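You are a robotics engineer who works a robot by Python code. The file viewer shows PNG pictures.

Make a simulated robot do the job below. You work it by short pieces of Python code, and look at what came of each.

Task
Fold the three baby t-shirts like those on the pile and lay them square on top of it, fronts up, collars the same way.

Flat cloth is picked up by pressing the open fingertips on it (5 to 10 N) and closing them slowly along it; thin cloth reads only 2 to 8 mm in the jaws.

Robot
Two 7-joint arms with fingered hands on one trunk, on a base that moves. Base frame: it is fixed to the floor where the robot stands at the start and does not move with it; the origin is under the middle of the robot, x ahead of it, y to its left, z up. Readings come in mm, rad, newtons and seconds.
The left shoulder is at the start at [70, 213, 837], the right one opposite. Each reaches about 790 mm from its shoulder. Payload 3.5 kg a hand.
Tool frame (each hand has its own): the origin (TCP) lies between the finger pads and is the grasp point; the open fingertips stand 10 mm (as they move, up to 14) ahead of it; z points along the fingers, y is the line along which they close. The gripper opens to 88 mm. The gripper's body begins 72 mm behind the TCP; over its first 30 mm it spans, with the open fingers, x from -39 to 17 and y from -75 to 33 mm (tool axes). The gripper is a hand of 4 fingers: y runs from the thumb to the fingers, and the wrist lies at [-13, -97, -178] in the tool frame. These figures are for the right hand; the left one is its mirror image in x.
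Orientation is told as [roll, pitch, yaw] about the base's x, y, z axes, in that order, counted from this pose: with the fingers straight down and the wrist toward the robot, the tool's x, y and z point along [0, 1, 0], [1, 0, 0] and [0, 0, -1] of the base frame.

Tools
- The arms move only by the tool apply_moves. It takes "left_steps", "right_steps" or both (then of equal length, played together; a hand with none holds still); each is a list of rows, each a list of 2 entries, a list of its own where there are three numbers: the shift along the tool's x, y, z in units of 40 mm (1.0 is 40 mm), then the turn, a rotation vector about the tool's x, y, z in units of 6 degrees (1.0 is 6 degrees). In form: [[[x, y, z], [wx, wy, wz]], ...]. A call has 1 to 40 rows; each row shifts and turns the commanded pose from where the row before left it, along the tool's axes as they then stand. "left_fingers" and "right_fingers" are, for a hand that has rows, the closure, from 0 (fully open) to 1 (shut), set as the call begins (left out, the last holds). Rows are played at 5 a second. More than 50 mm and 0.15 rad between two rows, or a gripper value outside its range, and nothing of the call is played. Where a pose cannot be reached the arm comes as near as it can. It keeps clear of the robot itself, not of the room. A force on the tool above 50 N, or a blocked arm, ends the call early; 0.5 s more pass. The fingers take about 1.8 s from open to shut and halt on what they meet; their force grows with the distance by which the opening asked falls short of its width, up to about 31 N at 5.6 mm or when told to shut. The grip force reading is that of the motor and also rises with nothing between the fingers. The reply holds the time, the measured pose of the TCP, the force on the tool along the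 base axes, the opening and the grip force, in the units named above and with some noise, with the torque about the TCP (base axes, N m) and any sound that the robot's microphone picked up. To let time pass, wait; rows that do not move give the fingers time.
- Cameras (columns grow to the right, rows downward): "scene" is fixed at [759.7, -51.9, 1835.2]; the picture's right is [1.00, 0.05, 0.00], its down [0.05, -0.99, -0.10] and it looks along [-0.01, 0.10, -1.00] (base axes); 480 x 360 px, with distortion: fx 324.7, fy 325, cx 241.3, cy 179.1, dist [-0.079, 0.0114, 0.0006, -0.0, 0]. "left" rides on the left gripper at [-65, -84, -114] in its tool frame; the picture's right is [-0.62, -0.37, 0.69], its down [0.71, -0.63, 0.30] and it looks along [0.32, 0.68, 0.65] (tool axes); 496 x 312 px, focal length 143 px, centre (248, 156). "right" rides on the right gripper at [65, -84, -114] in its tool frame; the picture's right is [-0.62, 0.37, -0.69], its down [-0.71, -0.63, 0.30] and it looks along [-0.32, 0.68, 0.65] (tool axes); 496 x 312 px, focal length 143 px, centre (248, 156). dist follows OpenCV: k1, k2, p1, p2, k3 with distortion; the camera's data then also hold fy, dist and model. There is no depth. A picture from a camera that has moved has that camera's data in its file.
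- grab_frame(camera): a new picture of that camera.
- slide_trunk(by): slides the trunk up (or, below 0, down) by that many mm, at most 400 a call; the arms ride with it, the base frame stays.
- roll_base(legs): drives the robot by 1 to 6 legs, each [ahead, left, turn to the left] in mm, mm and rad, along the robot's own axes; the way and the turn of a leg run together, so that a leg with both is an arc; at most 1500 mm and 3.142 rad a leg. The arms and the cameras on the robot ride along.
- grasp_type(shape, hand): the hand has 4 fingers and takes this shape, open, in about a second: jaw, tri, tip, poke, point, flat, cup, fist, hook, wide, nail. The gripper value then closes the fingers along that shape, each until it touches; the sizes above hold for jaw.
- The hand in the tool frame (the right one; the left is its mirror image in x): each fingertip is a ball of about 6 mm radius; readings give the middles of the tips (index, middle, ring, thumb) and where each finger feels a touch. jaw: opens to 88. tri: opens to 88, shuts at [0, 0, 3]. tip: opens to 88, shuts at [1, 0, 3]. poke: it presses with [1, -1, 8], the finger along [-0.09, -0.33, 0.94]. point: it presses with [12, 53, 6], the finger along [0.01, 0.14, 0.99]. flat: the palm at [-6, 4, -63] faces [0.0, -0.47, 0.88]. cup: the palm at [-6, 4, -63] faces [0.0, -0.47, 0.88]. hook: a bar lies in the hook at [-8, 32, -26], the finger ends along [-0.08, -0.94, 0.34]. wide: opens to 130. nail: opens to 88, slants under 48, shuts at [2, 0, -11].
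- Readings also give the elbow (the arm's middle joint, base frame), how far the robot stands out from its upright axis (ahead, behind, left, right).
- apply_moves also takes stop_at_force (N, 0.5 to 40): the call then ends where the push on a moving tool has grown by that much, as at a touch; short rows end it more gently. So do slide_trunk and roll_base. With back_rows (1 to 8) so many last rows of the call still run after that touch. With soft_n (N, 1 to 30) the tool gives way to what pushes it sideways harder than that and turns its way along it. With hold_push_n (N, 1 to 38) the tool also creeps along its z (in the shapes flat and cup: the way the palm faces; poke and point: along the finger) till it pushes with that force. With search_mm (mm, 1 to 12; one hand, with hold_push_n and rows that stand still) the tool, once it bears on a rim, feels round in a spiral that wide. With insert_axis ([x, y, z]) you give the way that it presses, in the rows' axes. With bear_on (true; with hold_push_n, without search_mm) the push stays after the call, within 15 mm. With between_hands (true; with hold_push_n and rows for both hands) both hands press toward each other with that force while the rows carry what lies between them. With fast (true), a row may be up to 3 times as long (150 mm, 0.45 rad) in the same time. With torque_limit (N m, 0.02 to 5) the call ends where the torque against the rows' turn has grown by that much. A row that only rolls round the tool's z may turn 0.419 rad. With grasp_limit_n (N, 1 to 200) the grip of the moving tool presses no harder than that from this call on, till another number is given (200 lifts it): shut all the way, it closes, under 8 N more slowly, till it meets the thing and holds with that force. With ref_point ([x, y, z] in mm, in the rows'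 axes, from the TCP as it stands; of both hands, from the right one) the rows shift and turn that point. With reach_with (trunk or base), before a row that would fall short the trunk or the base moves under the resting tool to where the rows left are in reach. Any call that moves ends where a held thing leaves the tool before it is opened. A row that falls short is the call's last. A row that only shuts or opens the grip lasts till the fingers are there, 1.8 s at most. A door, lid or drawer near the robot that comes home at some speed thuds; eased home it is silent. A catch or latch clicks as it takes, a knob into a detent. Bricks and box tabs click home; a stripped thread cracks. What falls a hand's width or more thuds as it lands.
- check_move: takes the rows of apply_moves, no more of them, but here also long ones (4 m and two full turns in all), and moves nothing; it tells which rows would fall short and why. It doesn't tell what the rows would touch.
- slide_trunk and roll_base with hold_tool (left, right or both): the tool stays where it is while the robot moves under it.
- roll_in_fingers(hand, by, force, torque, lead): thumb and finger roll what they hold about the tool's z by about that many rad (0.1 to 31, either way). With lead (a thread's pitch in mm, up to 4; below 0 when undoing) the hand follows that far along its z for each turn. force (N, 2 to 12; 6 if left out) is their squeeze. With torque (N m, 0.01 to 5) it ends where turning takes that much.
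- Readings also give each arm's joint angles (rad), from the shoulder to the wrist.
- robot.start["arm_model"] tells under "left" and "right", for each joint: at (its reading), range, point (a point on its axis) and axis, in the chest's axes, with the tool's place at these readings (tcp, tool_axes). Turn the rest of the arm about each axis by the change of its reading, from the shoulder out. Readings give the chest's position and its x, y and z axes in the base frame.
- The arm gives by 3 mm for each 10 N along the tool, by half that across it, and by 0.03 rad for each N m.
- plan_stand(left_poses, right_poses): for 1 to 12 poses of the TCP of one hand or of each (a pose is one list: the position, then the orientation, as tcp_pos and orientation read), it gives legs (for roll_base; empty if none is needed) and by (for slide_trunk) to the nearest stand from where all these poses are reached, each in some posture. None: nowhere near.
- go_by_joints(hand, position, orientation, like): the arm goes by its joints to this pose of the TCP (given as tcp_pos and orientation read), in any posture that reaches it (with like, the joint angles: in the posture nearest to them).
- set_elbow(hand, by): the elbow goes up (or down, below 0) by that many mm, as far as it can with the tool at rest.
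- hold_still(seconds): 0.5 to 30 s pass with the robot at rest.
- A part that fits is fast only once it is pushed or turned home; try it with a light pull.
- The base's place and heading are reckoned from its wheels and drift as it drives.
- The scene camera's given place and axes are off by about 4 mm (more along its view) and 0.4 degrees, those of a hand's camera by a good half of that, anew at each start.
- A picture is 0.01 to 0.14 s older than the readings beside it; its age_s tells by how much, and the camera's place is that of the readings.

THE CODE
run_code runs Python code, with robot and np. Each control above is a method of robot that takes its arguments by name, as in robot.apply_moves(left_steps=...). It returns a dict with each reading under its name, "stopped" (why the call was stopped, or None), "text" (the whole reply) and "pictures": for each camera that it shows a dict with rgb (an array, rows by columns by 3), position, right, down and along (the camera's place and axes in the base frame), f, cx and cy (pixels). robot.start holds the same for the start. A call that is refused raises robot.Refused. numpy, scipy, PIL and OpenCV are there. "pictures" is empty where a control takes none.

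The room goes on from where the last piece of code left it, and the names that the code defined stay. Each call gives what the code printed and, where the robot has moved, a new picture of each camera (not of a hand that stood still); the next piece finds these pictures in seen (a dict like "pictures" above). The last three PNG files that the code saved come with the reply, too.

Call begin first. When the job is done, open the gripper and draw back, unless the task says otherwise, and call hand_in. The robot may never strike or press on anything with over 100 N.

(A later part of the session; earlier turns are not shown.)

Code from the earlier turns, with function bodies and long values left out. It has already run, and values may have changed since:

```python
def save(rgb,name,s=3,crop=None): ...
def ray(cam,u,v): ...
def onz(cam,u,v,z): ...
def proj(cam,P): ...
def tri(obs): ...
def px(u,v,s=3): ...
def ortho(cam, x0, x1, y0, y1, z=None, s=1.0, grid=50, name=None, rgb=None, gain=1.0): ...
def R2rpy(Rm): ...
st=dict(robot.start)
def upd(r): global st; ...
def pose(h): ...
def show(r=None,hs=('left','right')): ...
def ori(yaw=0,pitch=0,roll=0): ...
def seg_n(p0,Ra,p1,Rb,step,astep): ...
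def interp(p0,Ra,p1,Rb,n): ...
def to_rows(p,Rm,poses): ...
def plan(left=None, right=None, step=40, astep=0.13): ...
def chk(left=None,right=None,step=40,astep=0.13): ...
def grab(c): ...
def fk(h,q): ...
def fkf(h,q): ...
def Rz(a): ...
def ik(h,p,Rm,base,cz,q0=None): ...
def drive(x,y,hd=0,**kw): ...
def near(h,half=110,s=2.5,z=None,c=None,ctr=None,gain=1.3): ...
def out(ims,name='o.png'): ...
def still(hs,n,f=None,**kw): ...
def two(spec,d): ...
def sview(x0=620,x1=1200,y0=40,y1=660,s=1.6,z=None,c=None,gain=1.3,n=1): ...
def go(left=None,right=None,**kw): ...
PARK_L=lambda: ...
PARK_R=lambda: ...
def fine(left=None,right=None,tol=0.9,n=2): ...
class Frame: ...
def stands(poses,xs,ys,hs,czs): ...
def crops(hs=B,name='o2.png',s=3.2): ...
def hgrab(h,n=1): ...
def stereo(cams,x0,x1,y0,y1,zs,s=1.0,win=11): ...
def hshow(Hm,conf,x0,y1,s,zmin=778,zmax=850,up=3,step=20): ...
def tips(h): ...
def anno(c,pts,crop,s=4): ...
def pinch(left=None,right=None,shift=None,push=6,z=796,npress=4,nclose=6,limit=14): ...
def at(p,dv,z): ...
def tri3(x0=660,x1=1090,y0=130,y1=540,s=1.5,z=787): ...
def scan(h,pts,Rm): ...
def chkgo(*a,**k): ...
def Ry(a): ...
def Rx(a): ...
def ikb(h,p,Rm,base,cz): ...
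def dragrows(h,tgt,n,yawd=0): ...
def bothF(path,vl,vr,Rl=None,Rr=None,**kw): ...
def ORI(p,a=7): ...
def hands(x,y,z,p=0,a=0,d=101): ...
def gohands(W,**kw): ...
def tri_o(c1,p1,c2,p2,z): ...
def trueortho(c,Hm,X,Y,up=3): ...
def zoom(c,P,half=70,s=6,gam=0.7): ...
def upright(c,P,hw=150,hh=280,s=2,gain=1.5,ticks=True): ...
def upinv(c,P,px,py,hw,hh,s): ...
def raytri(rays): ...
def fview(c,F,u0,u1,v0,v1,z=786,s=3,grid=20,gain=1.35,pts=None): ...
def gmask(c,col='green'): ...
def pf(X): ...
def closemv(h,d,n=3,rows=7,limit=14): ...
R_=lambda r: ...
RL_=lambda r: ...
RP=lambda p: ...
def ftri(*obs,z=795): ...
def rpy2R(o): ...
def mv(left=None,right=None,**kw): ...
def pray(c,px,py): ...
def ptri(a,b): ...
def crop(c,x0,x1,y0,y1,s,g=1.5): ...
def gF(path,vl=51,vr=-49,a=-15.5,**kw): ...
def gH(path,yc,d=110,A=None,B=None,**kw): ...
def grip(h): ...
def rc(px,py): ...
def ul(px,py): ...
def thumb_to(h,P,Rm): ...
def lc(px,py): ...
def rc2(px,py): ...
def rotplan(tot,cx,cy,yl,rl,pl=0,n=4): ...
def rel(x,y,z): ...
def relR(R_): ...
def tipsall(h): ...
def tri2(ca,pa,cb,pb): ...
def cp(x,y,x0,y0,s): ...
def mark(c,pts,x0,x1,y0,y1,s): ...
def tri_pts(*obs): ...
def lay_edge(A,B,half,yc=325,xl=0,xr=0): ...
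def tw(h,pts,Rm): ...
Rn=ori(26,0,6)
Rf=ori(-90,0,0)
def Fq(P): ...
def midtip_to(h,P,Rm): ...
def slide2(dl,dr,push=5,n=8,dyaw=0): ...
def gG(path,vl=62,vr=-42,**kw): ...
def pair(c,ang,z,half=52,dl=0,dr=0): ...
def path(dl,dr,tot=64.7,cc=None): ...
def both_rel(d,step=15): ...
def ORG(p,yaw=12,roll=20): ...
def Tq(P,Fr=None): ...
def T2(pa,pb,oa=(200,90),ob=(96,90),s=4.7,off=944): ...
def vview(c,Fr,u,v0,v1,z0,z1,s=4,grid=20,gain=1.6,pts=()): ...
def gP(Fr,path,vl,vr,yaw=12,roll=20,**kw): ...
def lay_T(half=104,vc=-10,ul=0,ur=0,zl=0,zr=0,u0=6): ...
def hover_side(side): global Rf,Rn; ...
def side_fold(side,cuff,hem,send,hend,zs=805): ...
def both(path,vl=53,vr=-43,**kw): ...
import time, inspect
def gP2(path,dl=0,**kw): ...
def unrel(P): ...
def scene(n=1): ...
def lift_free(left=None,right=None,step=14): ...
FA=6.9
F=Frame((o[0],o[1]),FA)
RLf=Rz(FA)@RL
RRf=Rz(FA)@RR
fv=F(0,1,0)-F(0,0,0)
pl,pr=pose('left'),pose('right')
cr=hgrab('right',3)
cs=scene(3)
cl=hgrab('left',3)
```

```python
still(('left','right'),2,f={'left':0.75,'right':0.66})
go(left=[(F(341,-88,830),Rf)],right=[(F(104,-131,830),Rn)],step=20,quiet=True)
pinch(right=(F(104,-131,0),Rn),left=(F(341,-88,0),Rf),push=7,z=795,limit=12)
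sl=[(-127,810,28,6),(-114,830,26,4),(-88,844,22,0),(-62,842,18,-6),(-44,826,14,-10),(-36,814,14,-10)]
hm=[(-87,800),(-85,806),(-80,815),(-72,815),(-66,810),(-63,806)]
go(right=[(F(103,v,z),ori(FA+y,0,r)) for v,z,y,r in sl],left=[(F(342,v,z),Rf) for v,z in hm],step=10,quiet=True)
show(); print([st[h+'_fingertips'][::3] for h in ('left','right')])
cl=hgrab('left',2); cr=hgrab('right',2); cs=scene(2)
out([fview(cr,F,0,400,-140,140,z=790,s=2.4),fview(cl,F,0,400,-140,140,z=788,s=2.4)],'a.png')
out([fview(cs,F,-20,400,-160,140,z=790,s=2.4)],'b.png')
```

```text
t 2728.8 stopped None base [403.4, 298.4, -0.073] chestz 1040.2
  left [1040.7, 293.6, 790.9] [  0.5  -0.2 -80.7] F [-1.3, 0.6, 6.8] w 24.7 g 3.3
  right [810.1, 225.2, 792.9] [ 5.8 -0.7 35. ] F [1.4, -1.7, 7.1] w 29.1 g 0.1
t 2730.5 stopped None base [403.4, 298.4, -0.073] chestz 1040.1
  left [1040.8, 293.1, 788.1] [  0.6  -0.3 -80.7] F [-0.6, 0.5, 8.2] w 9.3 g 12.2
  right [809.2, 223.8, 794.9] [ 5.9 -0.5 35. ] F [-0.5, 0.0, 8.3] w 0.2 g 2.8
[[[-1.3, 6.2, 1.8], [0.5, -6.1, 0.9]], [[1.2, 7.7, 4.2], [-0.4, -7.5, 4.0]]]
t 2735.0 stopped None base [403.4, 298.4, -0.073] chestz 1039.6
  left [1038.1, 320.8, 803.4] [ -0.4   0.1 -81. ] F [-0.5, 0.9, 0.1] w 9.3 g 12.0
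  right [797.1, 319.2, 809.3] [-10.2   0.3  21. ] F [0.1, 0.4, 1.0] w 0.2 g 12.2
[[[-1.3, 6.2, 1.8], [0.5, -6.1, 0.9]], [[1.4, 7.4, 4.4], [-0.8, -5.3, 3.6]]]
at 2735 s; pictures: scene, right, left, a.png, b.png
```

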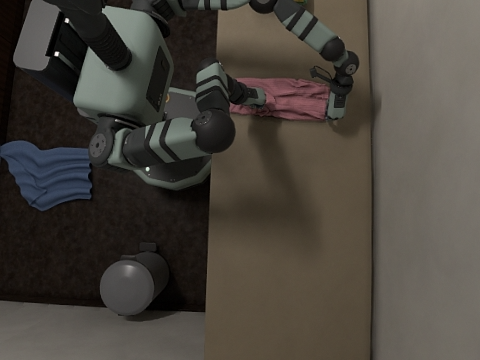

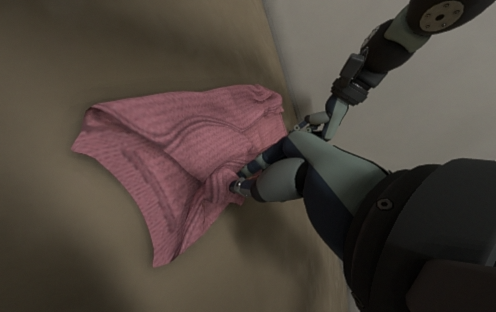

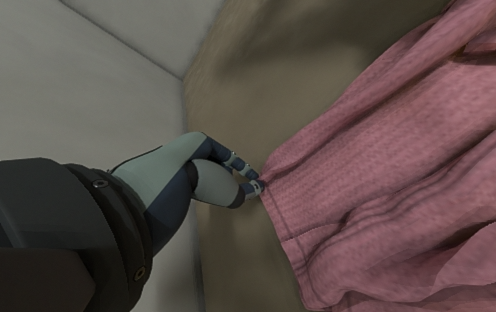

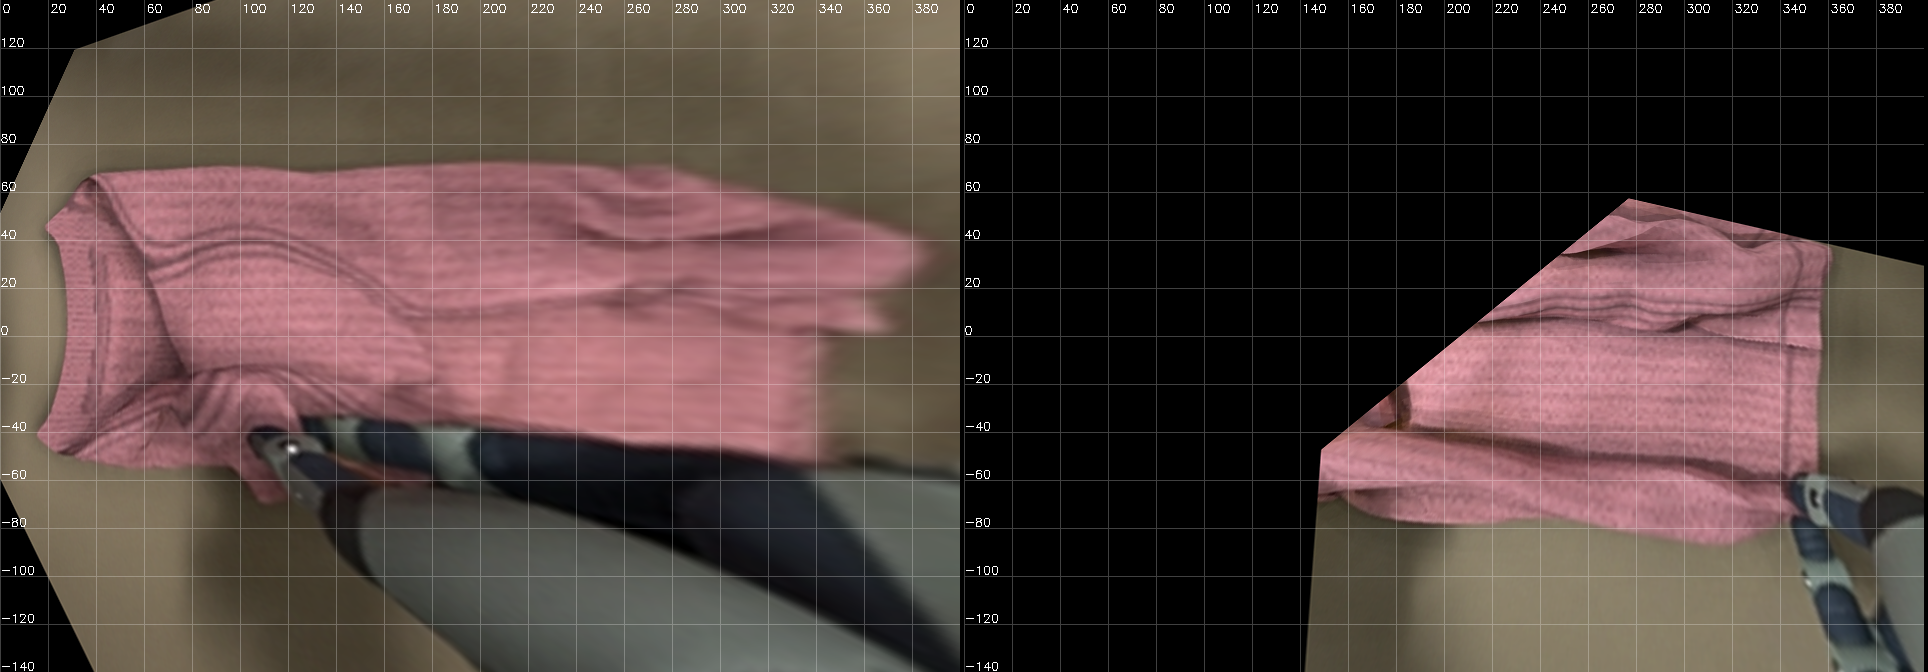

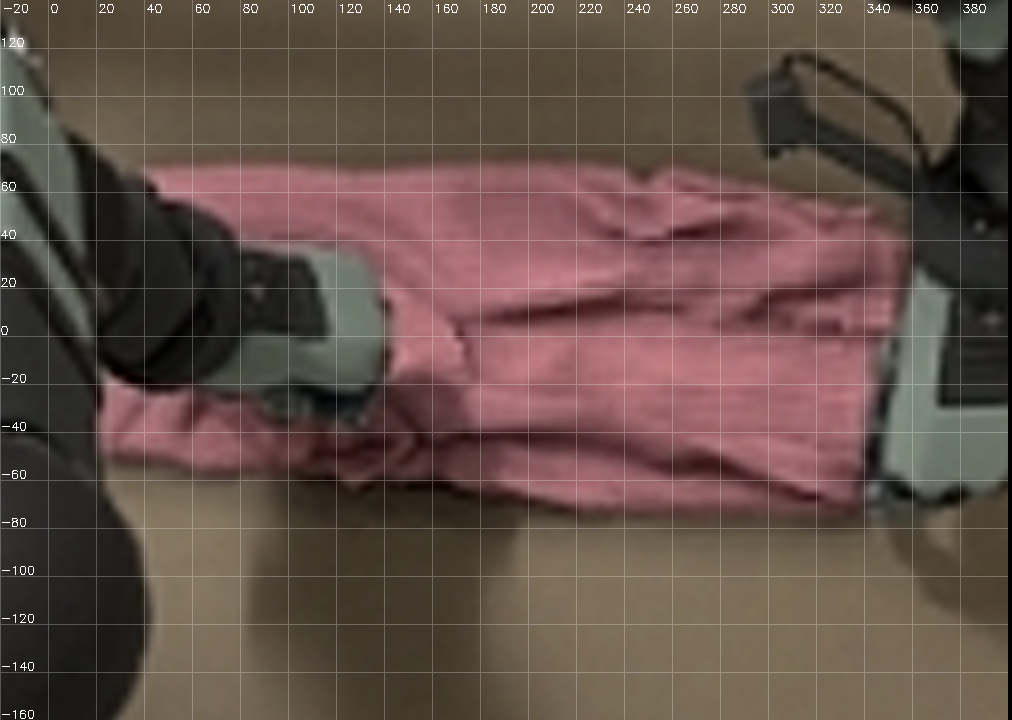

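```python
pl,pr=pose('left'),pose('right')
go(left=[(F(342,-80,806),Rf)],right=[(F(103,-26,810),pr[1])],step=6,quiet=True)
pl,pr=pose('left'),pose('right')
still(('left','right'),5,f={'left':0.68,'right':0.62})
lift_free(left=[(pl[0]+[0,0,45],pl[1])],right=[(pr[0]+[0,0,50],pr[1])],step=10)
go(left=[(F(350,-110,870),ori(FA-70,0,0))],right=[(F(150,-135,860),ori(FA+28,0,10))],step=25,quiet=True); show()
cl=hgrab('left',3); cr=hgrab('right',3)
out([fview(cr,F,0,400,-140,140,z=790,s=2.4),fview(cl,F,0,400,-140,140,z=790,s=2.4)],'a.png')
out([crop(cr,60,260,60,240,5,1.7)],'b.png')
```

```text
t 2742.3 stopped None base [403.4, 298.4, -0.073] chestz 1039.8
  left [1052.1, 272.5, 869.2] [  0.2   0.5 -63.4] F [-0.1, -0.3, -0.8] w 26.3 g 0.0
  right [856.0, 225.6, 859.8] [10.2  0.2 35. ] F [0.0, 0.9, 1.0] w 33.6 g 0.0
at 2742 s; pictures: scene, right, left, a.png, b.png
```

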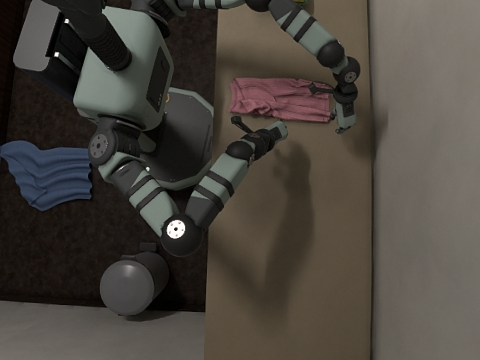

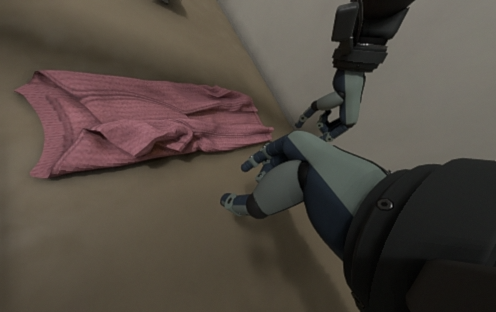

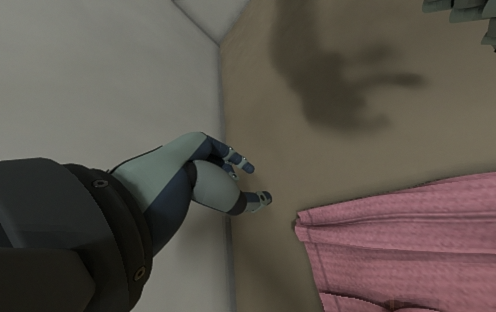

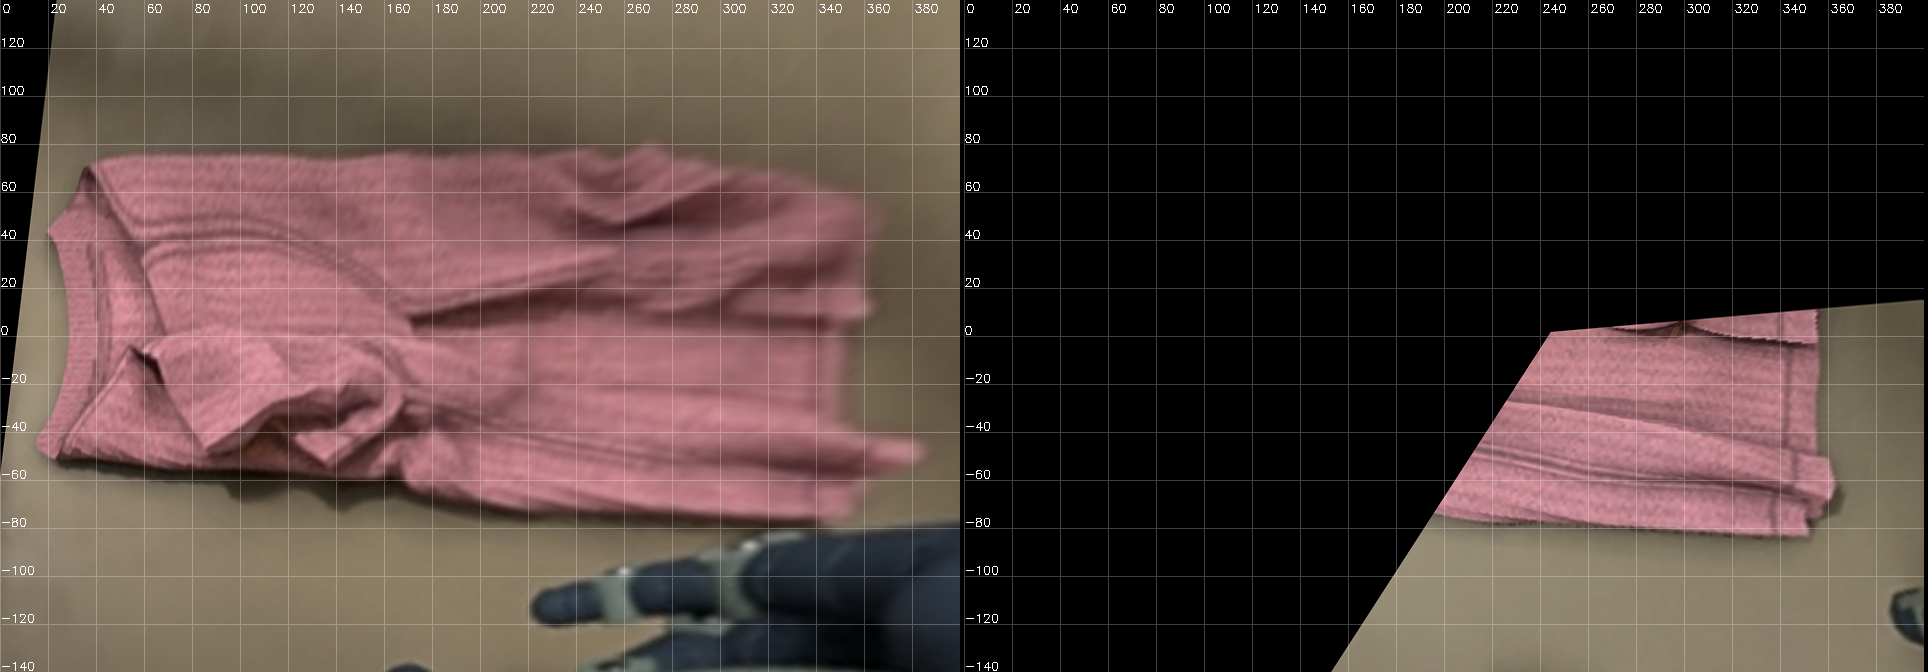

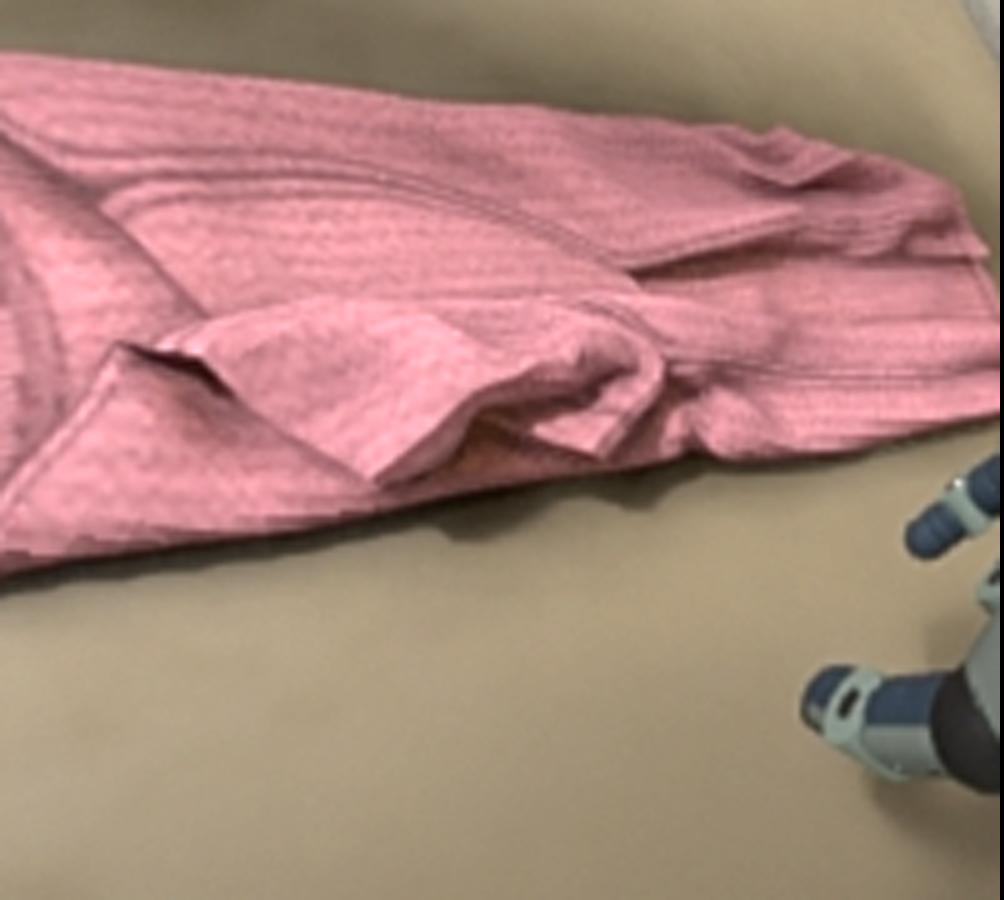

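```python
c0=cr
go(right=[(F(190,-75,868),ori(FA+25,0,5))],step=25,quiet=True); still(('right',),2)
c1=hgrab('right',3)
go(right=[(F(165,-110,835),ori(FA+45,-15,25))],step=25,quiet=True); still(('right',),2)
c2=hgrab('right',3)
for c in (c0,c1,c2): print(Fq(c['position']))
out([fview(c,F,40,200,-90,30,z=805,s=4) for c in (c0,c1,c2)],'a.png')
out([crop(c1,80,240,90,250,5,1.7),crop(c2,80,240,70,230,5,1.7)],'b.png')
```

```text
[  58.1 -135.5  985.6]
[ 94.2 -60.7 990.3]
[  78.  -183.2  939.6]
at 2746 s; pictures: scene, right, a.png, b.png
```

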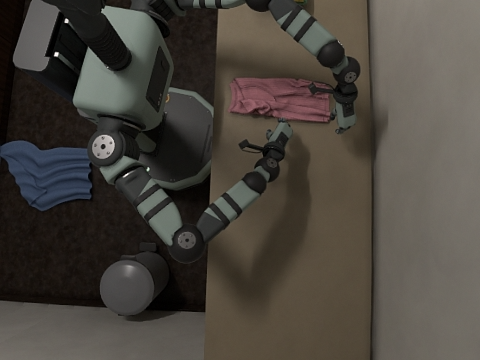

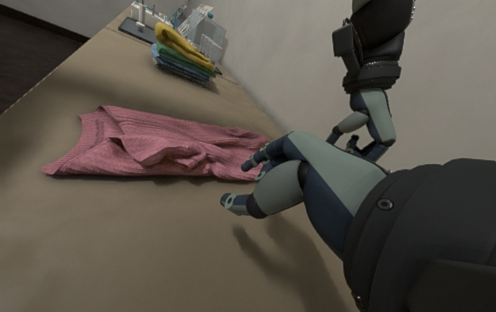

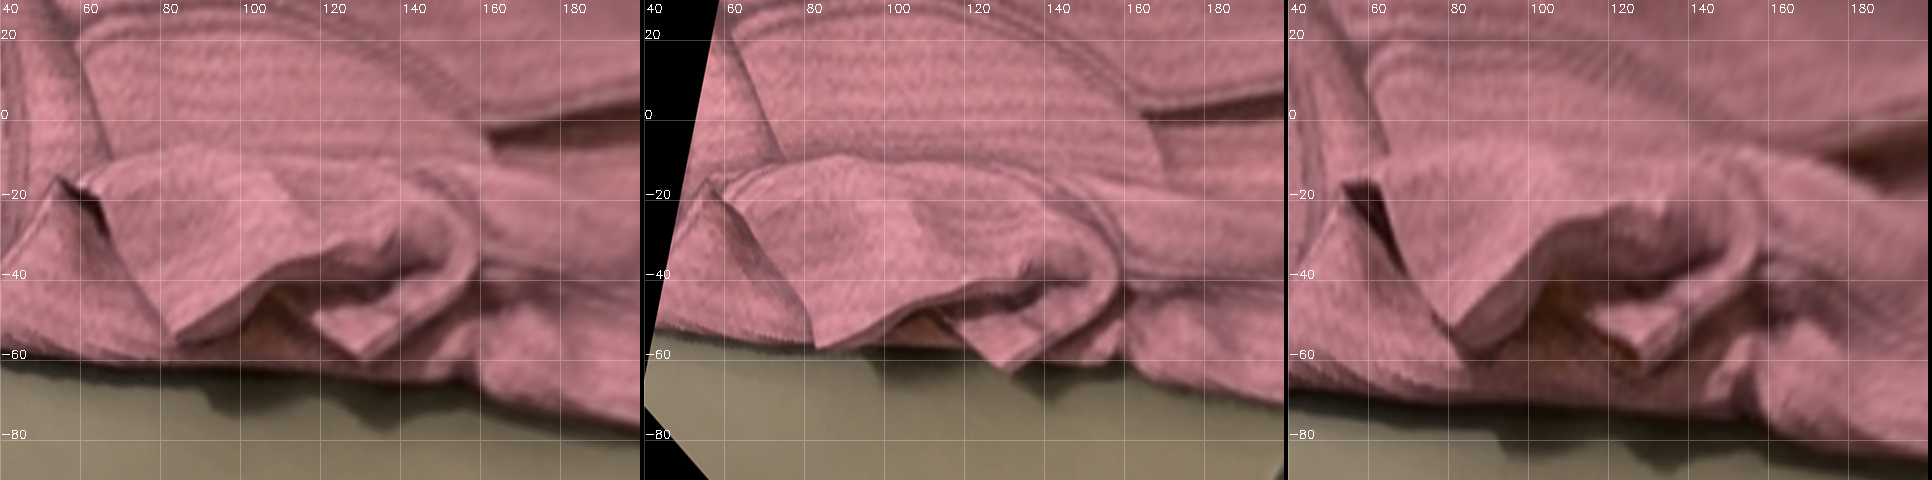

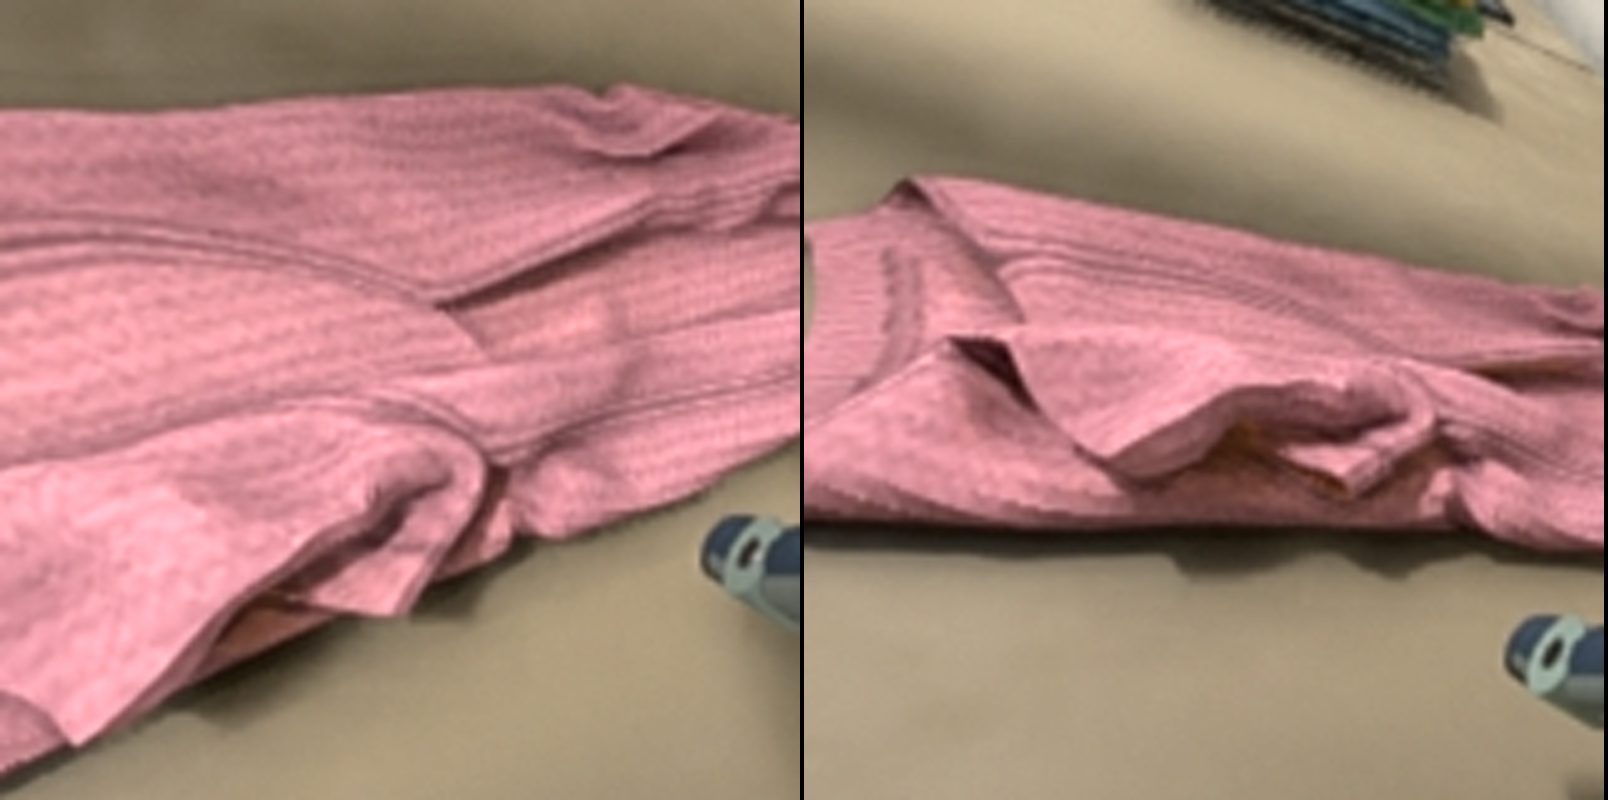

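```python
Rc=ori(FA+85,-45,20)
go(right=[(F(134,-95,825),Rc)],step=20,quiet=True,rf=0.78); still(('right',),2)
go(right=[(F(131,-72,810),Rc),(F(131,-58,807),Rc)],step=6,quiet=True,stop_at_force=4); show(hs=('right',))
print([Fq(p) for p in tips('right')])
c1=hgrab('right',3); cs=scene(3)
out([crop(c1,150,310,120,260,5.5,1.7),fview(cs,F,40,220,-120,30,z=805,s=4.5)],'b.png')
```

```text
t 2750.4 stopped None base [403.4, 298.4, -0.073] chestz 1041.0
  right [827.5, 299.4, 806.9] [ 20.  -44.8  91.8] F [-0.2, -0.8, 1.0] w 20.3 g 0.2
[array([130.5, -45.2, 815.1]), array([128.6, -68.2, 793.7])]
at 2750 s; pictures: scene, right, b.png
```

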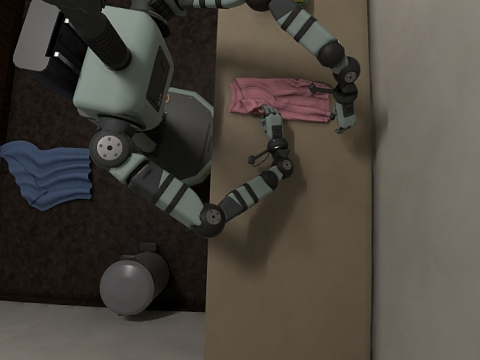

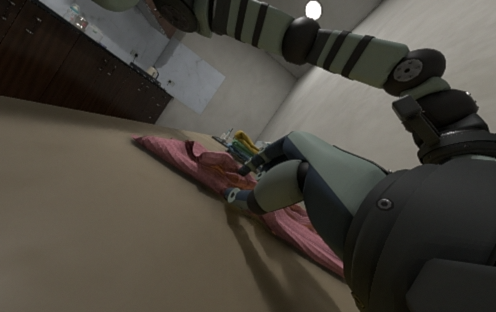

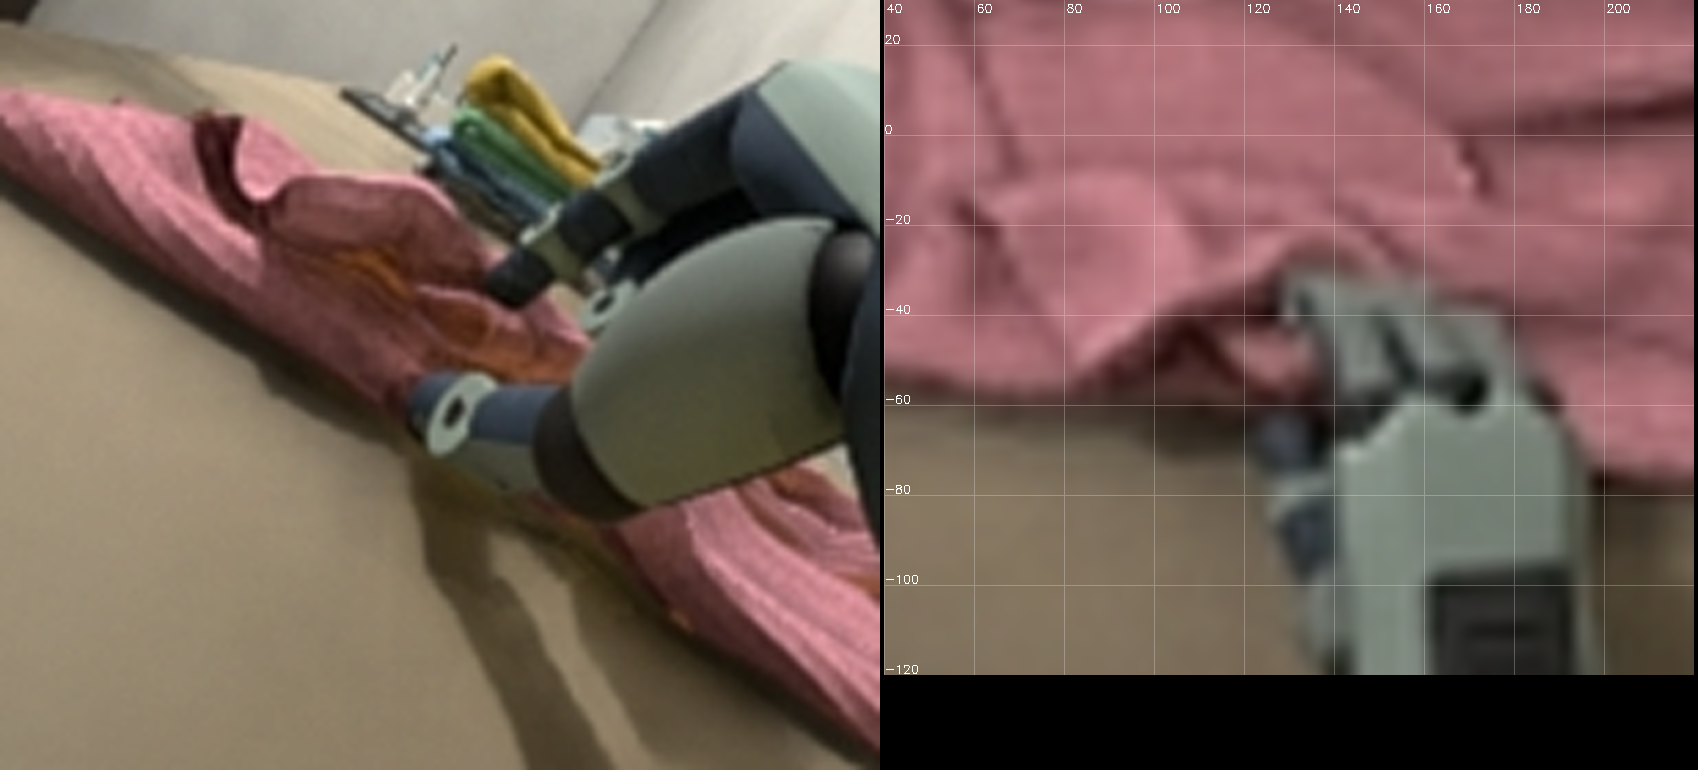

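```python
go(right=[(F(132,-52,809),Rc)],step=3,quiet=True,rf=1.0,grasp_limit_n=12)
still(('right',),3); show(hs=('right',)); print(st['right_fingertips'][::3])
go(right=[(F(138,-68,822),Rc),(F(150,-100,830),Rc)],step=8,quiet=True); show(hs=('right',)); print(st['right_fingertips'][::3])
c1=hgrab('right',3); cs=scene(3)
out([crop(c1,130,310,100,260,5,1.7),fview(cs,F,0,260,-160,90,z=800,s=3.4)],'b.png')
```

```text
t 2752.6 stopped None base [403.4, 298.4, -0.073] chestz 1041.0
  right [827.2, 305.2, 808.7] [ 20.2 -45.3  91.8] F [-0.2, -0.1, -0.8] w 0.0 g 11.8
[[1.5, 4.0, 3.0], [0.2, -7.4, 4.4]]
t 2754.7 stopped None base [403.4, 298.4, -0.073] chestz 1041.0
  right [854.6, 260.4, 830.8] [ 20.2 -44.8  91.8] F [-0.3, 0.2, 0.2] w 0.0 g 12.1
[[1.5, 4.0, 3.0], [0.2, -7.4, 4.4]]
at 2755 s; pictures: scene, right, b.png
```

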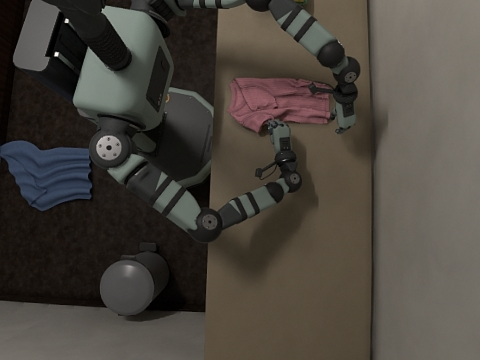

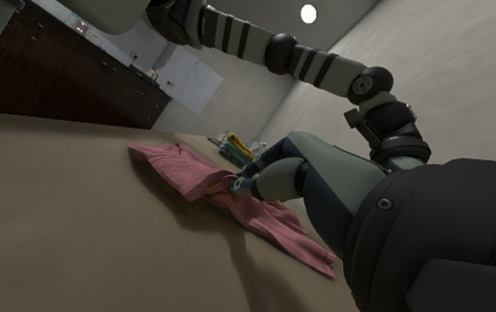

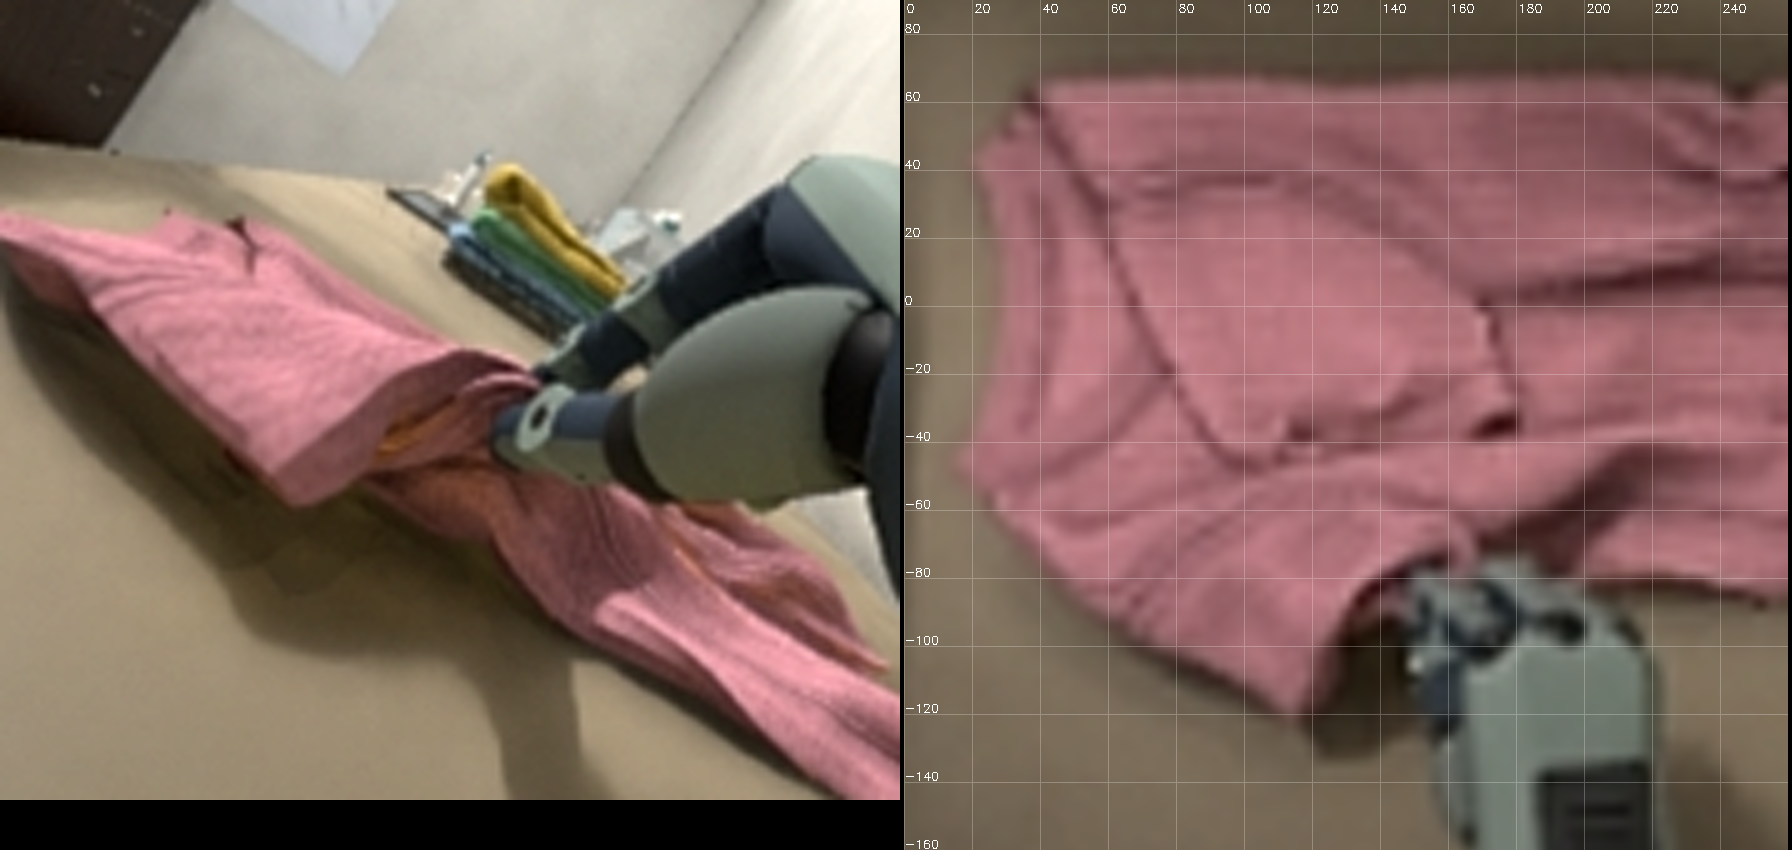

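```python
go(left=[(F(270,20,900),ori(FA-35,0,-15)),(F(150,45,850),RLf),(F(150,45,803),RLf)],step=25,quiet=True,lf=0.9)
go(left=[(F(150,45,797),RLf)],step=4,quiet=True); show(hs=('left',))
Rc2=ori(FA+80,-40,10)
go(right=[(F(160,-120,850),Rc),(F(168,-138,862),Rc2)],step=8,quiet=True); still(('right',),3); show(); print(st['right_fingertips'][::3])
c1=hgrab('right',3); cs=scene(3); cl=hgrab('left',3)
out([crop(c1,100,310,100,280,4.5,1.7),fview(cs,F,0,260,-190,60,z=810,s=3.4)],'b.png')
out([crop(cl,240,460,40,220,4.5,1.4)],'a.png')
```

```text
t 2760.1 stopped None base [403.4, 298.4, -0.073] chestz 1040.1
  left [834.5, 403.5, 796.9] [-19.8   0.   -5.4] F [0.8, -0.6, -0.7] w 6.7 g 0.2
t 2762.6 stopped None base [403.4, 298.4, -0.073] chestz 1036.7
  left [833.3, 404.2, 797.4] [-19.8   0.   -5.5] F [-0.1, 0.1, 0.4] w 6.6 g 0.0
  right [874.6, 224.7, 861.5] [ 10.  -39.9  87.2] F [-0.4, 0.2, 0.3] w 0.0 g 12.2
[[1.5, 4.0, 3.0], [0.2, -7.4, 4.4]]
at 2763 s; pictures: scene, right, left, b.png, a.png
```

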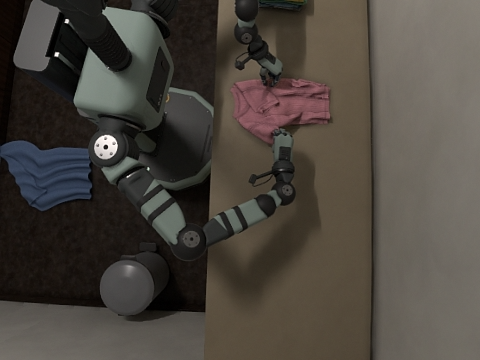

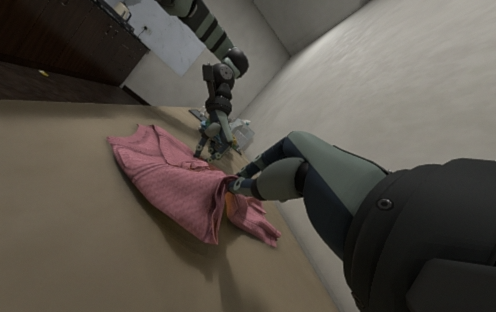

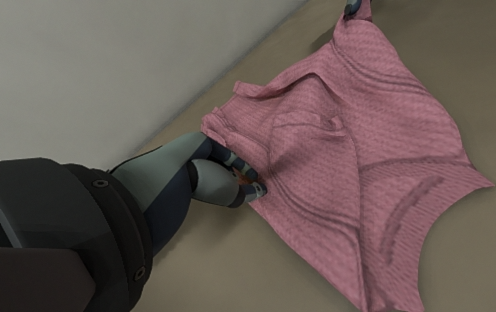

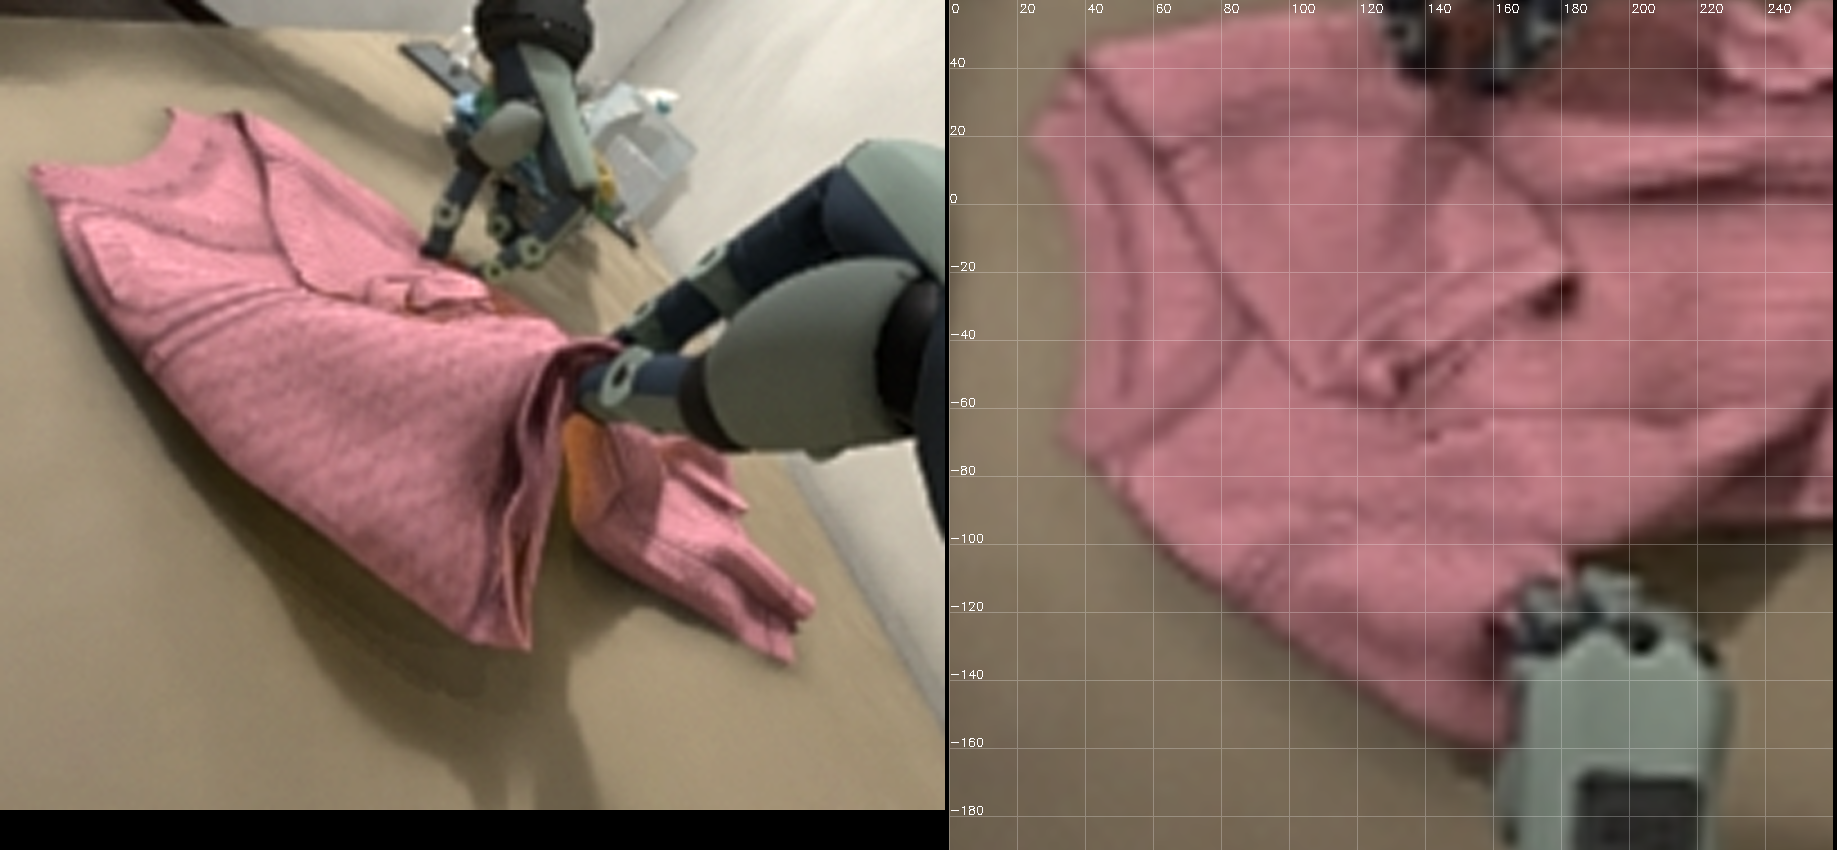

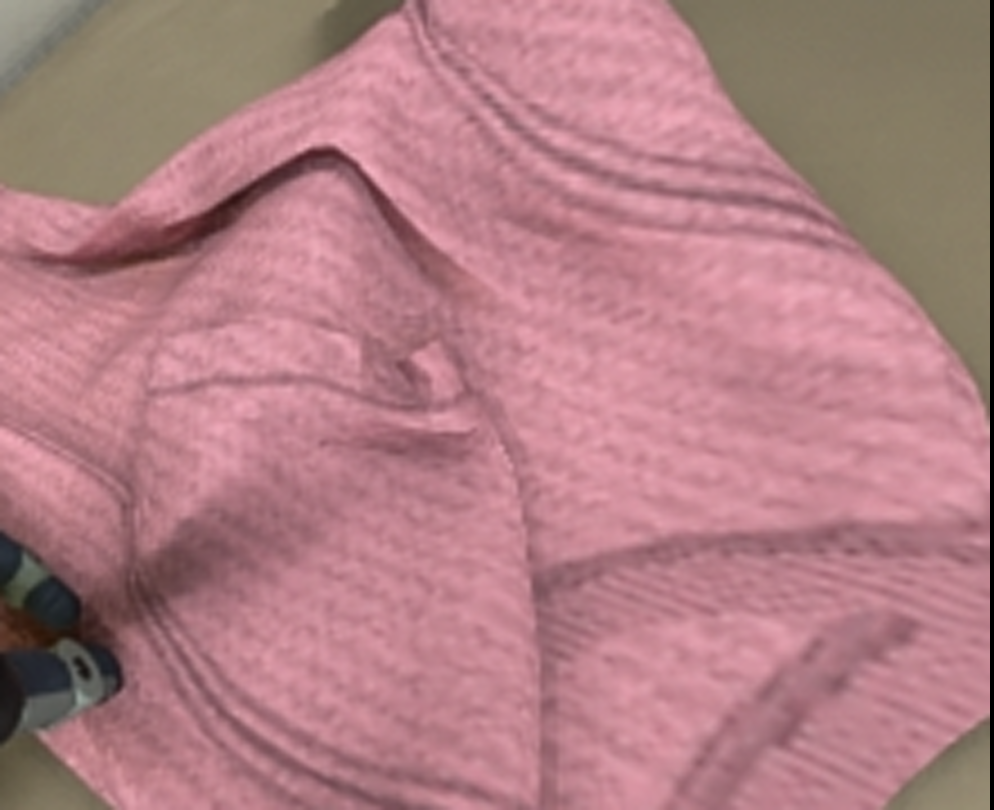

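```python
Rc3=ori(FA+85,-32,5)
go(right=[(F(152,-158,858),Rc2),(F(160,-162,845),Rc2),(F(180,-162,825),Rc3),(F(188,-163,806),Rc3)],step=7,quiet=True); show(); print(st['right_fingertips'][::3])
c1=hgrab('right',3); cs=scene(3); cl=hgrab('left',3)
out([crop(c1,60,310,90,280,3.6,1.7),fview(cs,F,0,380,-220,100,z=790,s=2.4)],'b.png')
```

```text
t 2766.2 stopped None base [403.4, 298.4, -0.073] chestz 1037.3
  left [833.4, 404.2, 797.3] [-19.8   0.   -5.5] F [-0.3, 0.2, 1.0] w 6.6 g 0.1
  right [897.2, 201.7, 805.5] [  4.8 -32.1  92.1] F [0.0, -0.2, -0.1] w 0.0 g 12.0
[[1.5, 4.0, 3.0], [0.2, -7.4, 4.4]]
at 2766 s; pictures: scene, right, b.png
```

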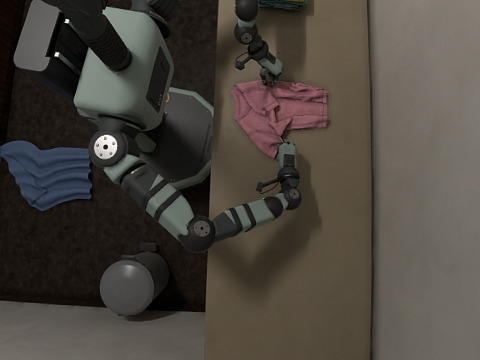

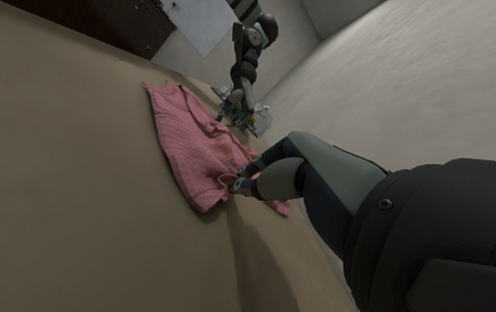

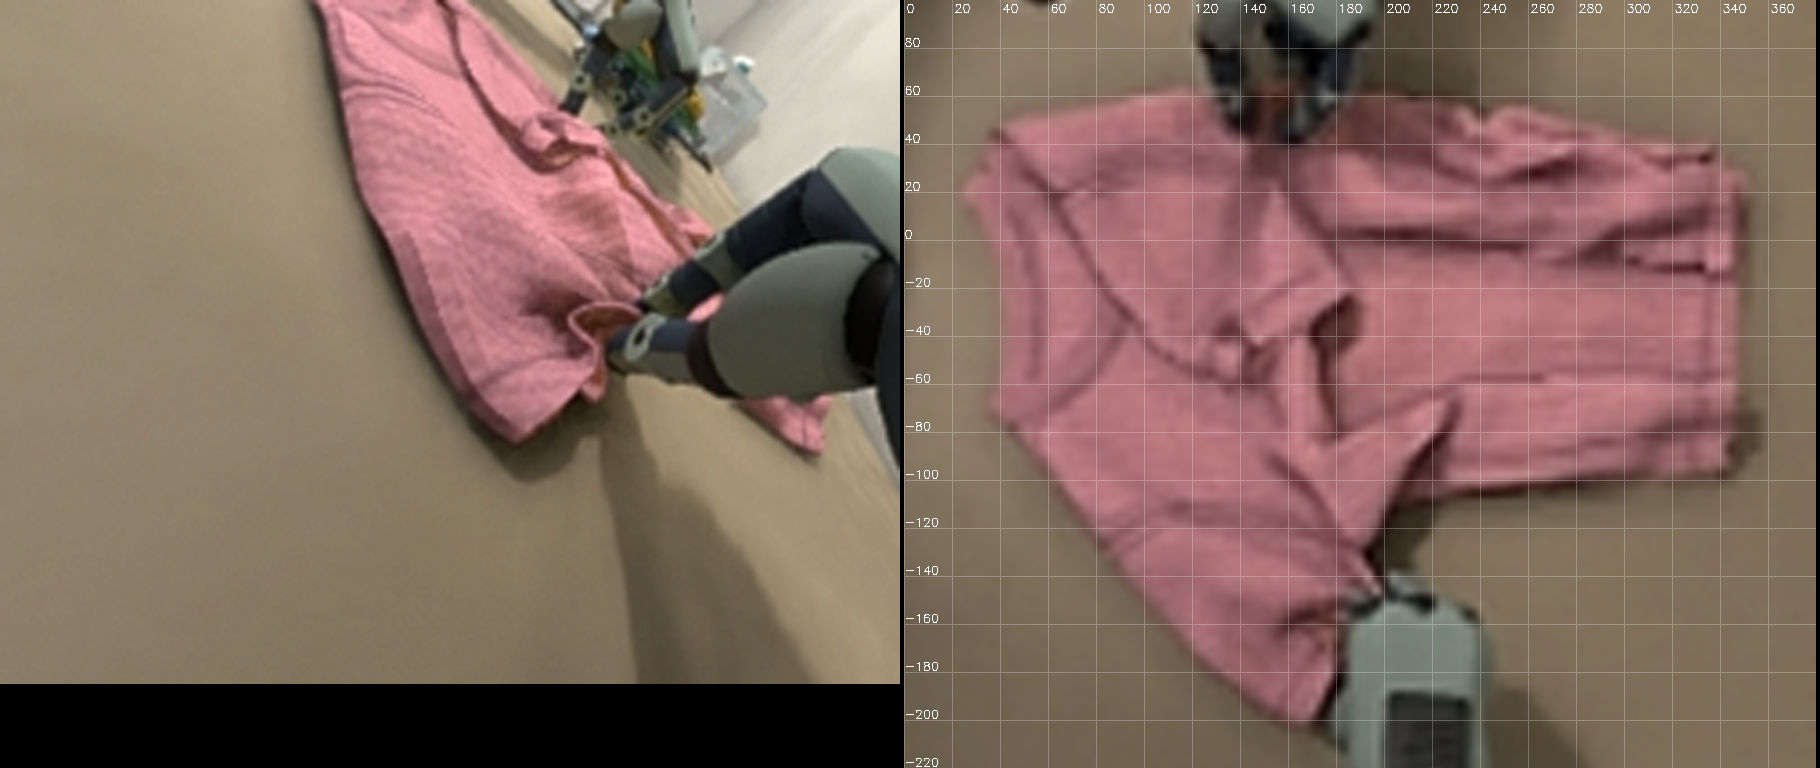

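```python
pl,pr=pose('left'),pose('right')
still(('left','right'),4,f={'left':0.75,'right':0.7})
lift_free(left=[(pl[0]+[0,0,40],pl[1])],right=[(pr[0]-fv*22+[0,0,18],pr[1])],step=10)
go(left=[(F(200,60,890),RLf)],right=[(F(210,-170,890),ori(FA+45,-10,15))],step=25,quiet=True)
b=F(-290,-25,0); drive(b[0],b[1],FA)
go(left=[(F(345,70,870),RLf)],right=[(F(345,-120,870),RRf)],step=25,quiet=True,lf=0.6,rf=0.9); still(('left','right'),2); show()
cl=hgrab('left',3); cr=hgrab('right',3)
out([fview(cl,F,180,400,-150,110,z=790,s=3.4),fview(cr,F,180,400,-150,110,z=790,s=3.4)],'a.png'); print(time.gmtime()[3:6])
```

```text
base [407.9, 278.8, 0.126] None
t 2776.3 stopped None base [407.9, 278.8, 0.126] chestz 1036.1
  left [1024.9, 453.1, 869.4] [-20.1   0.1  -4.9] F [-0.9, -0.2, 1.0] w 32.5 g 0.2
  right [1047.2, 261.3, 869.8] [20.2  0.1 19.1] F [-0.8, 0.0, -0.1] w 6.9 g 0.0
(11, 55, 11)
at 2776 s; pictures: scene, right, left, a.png
```

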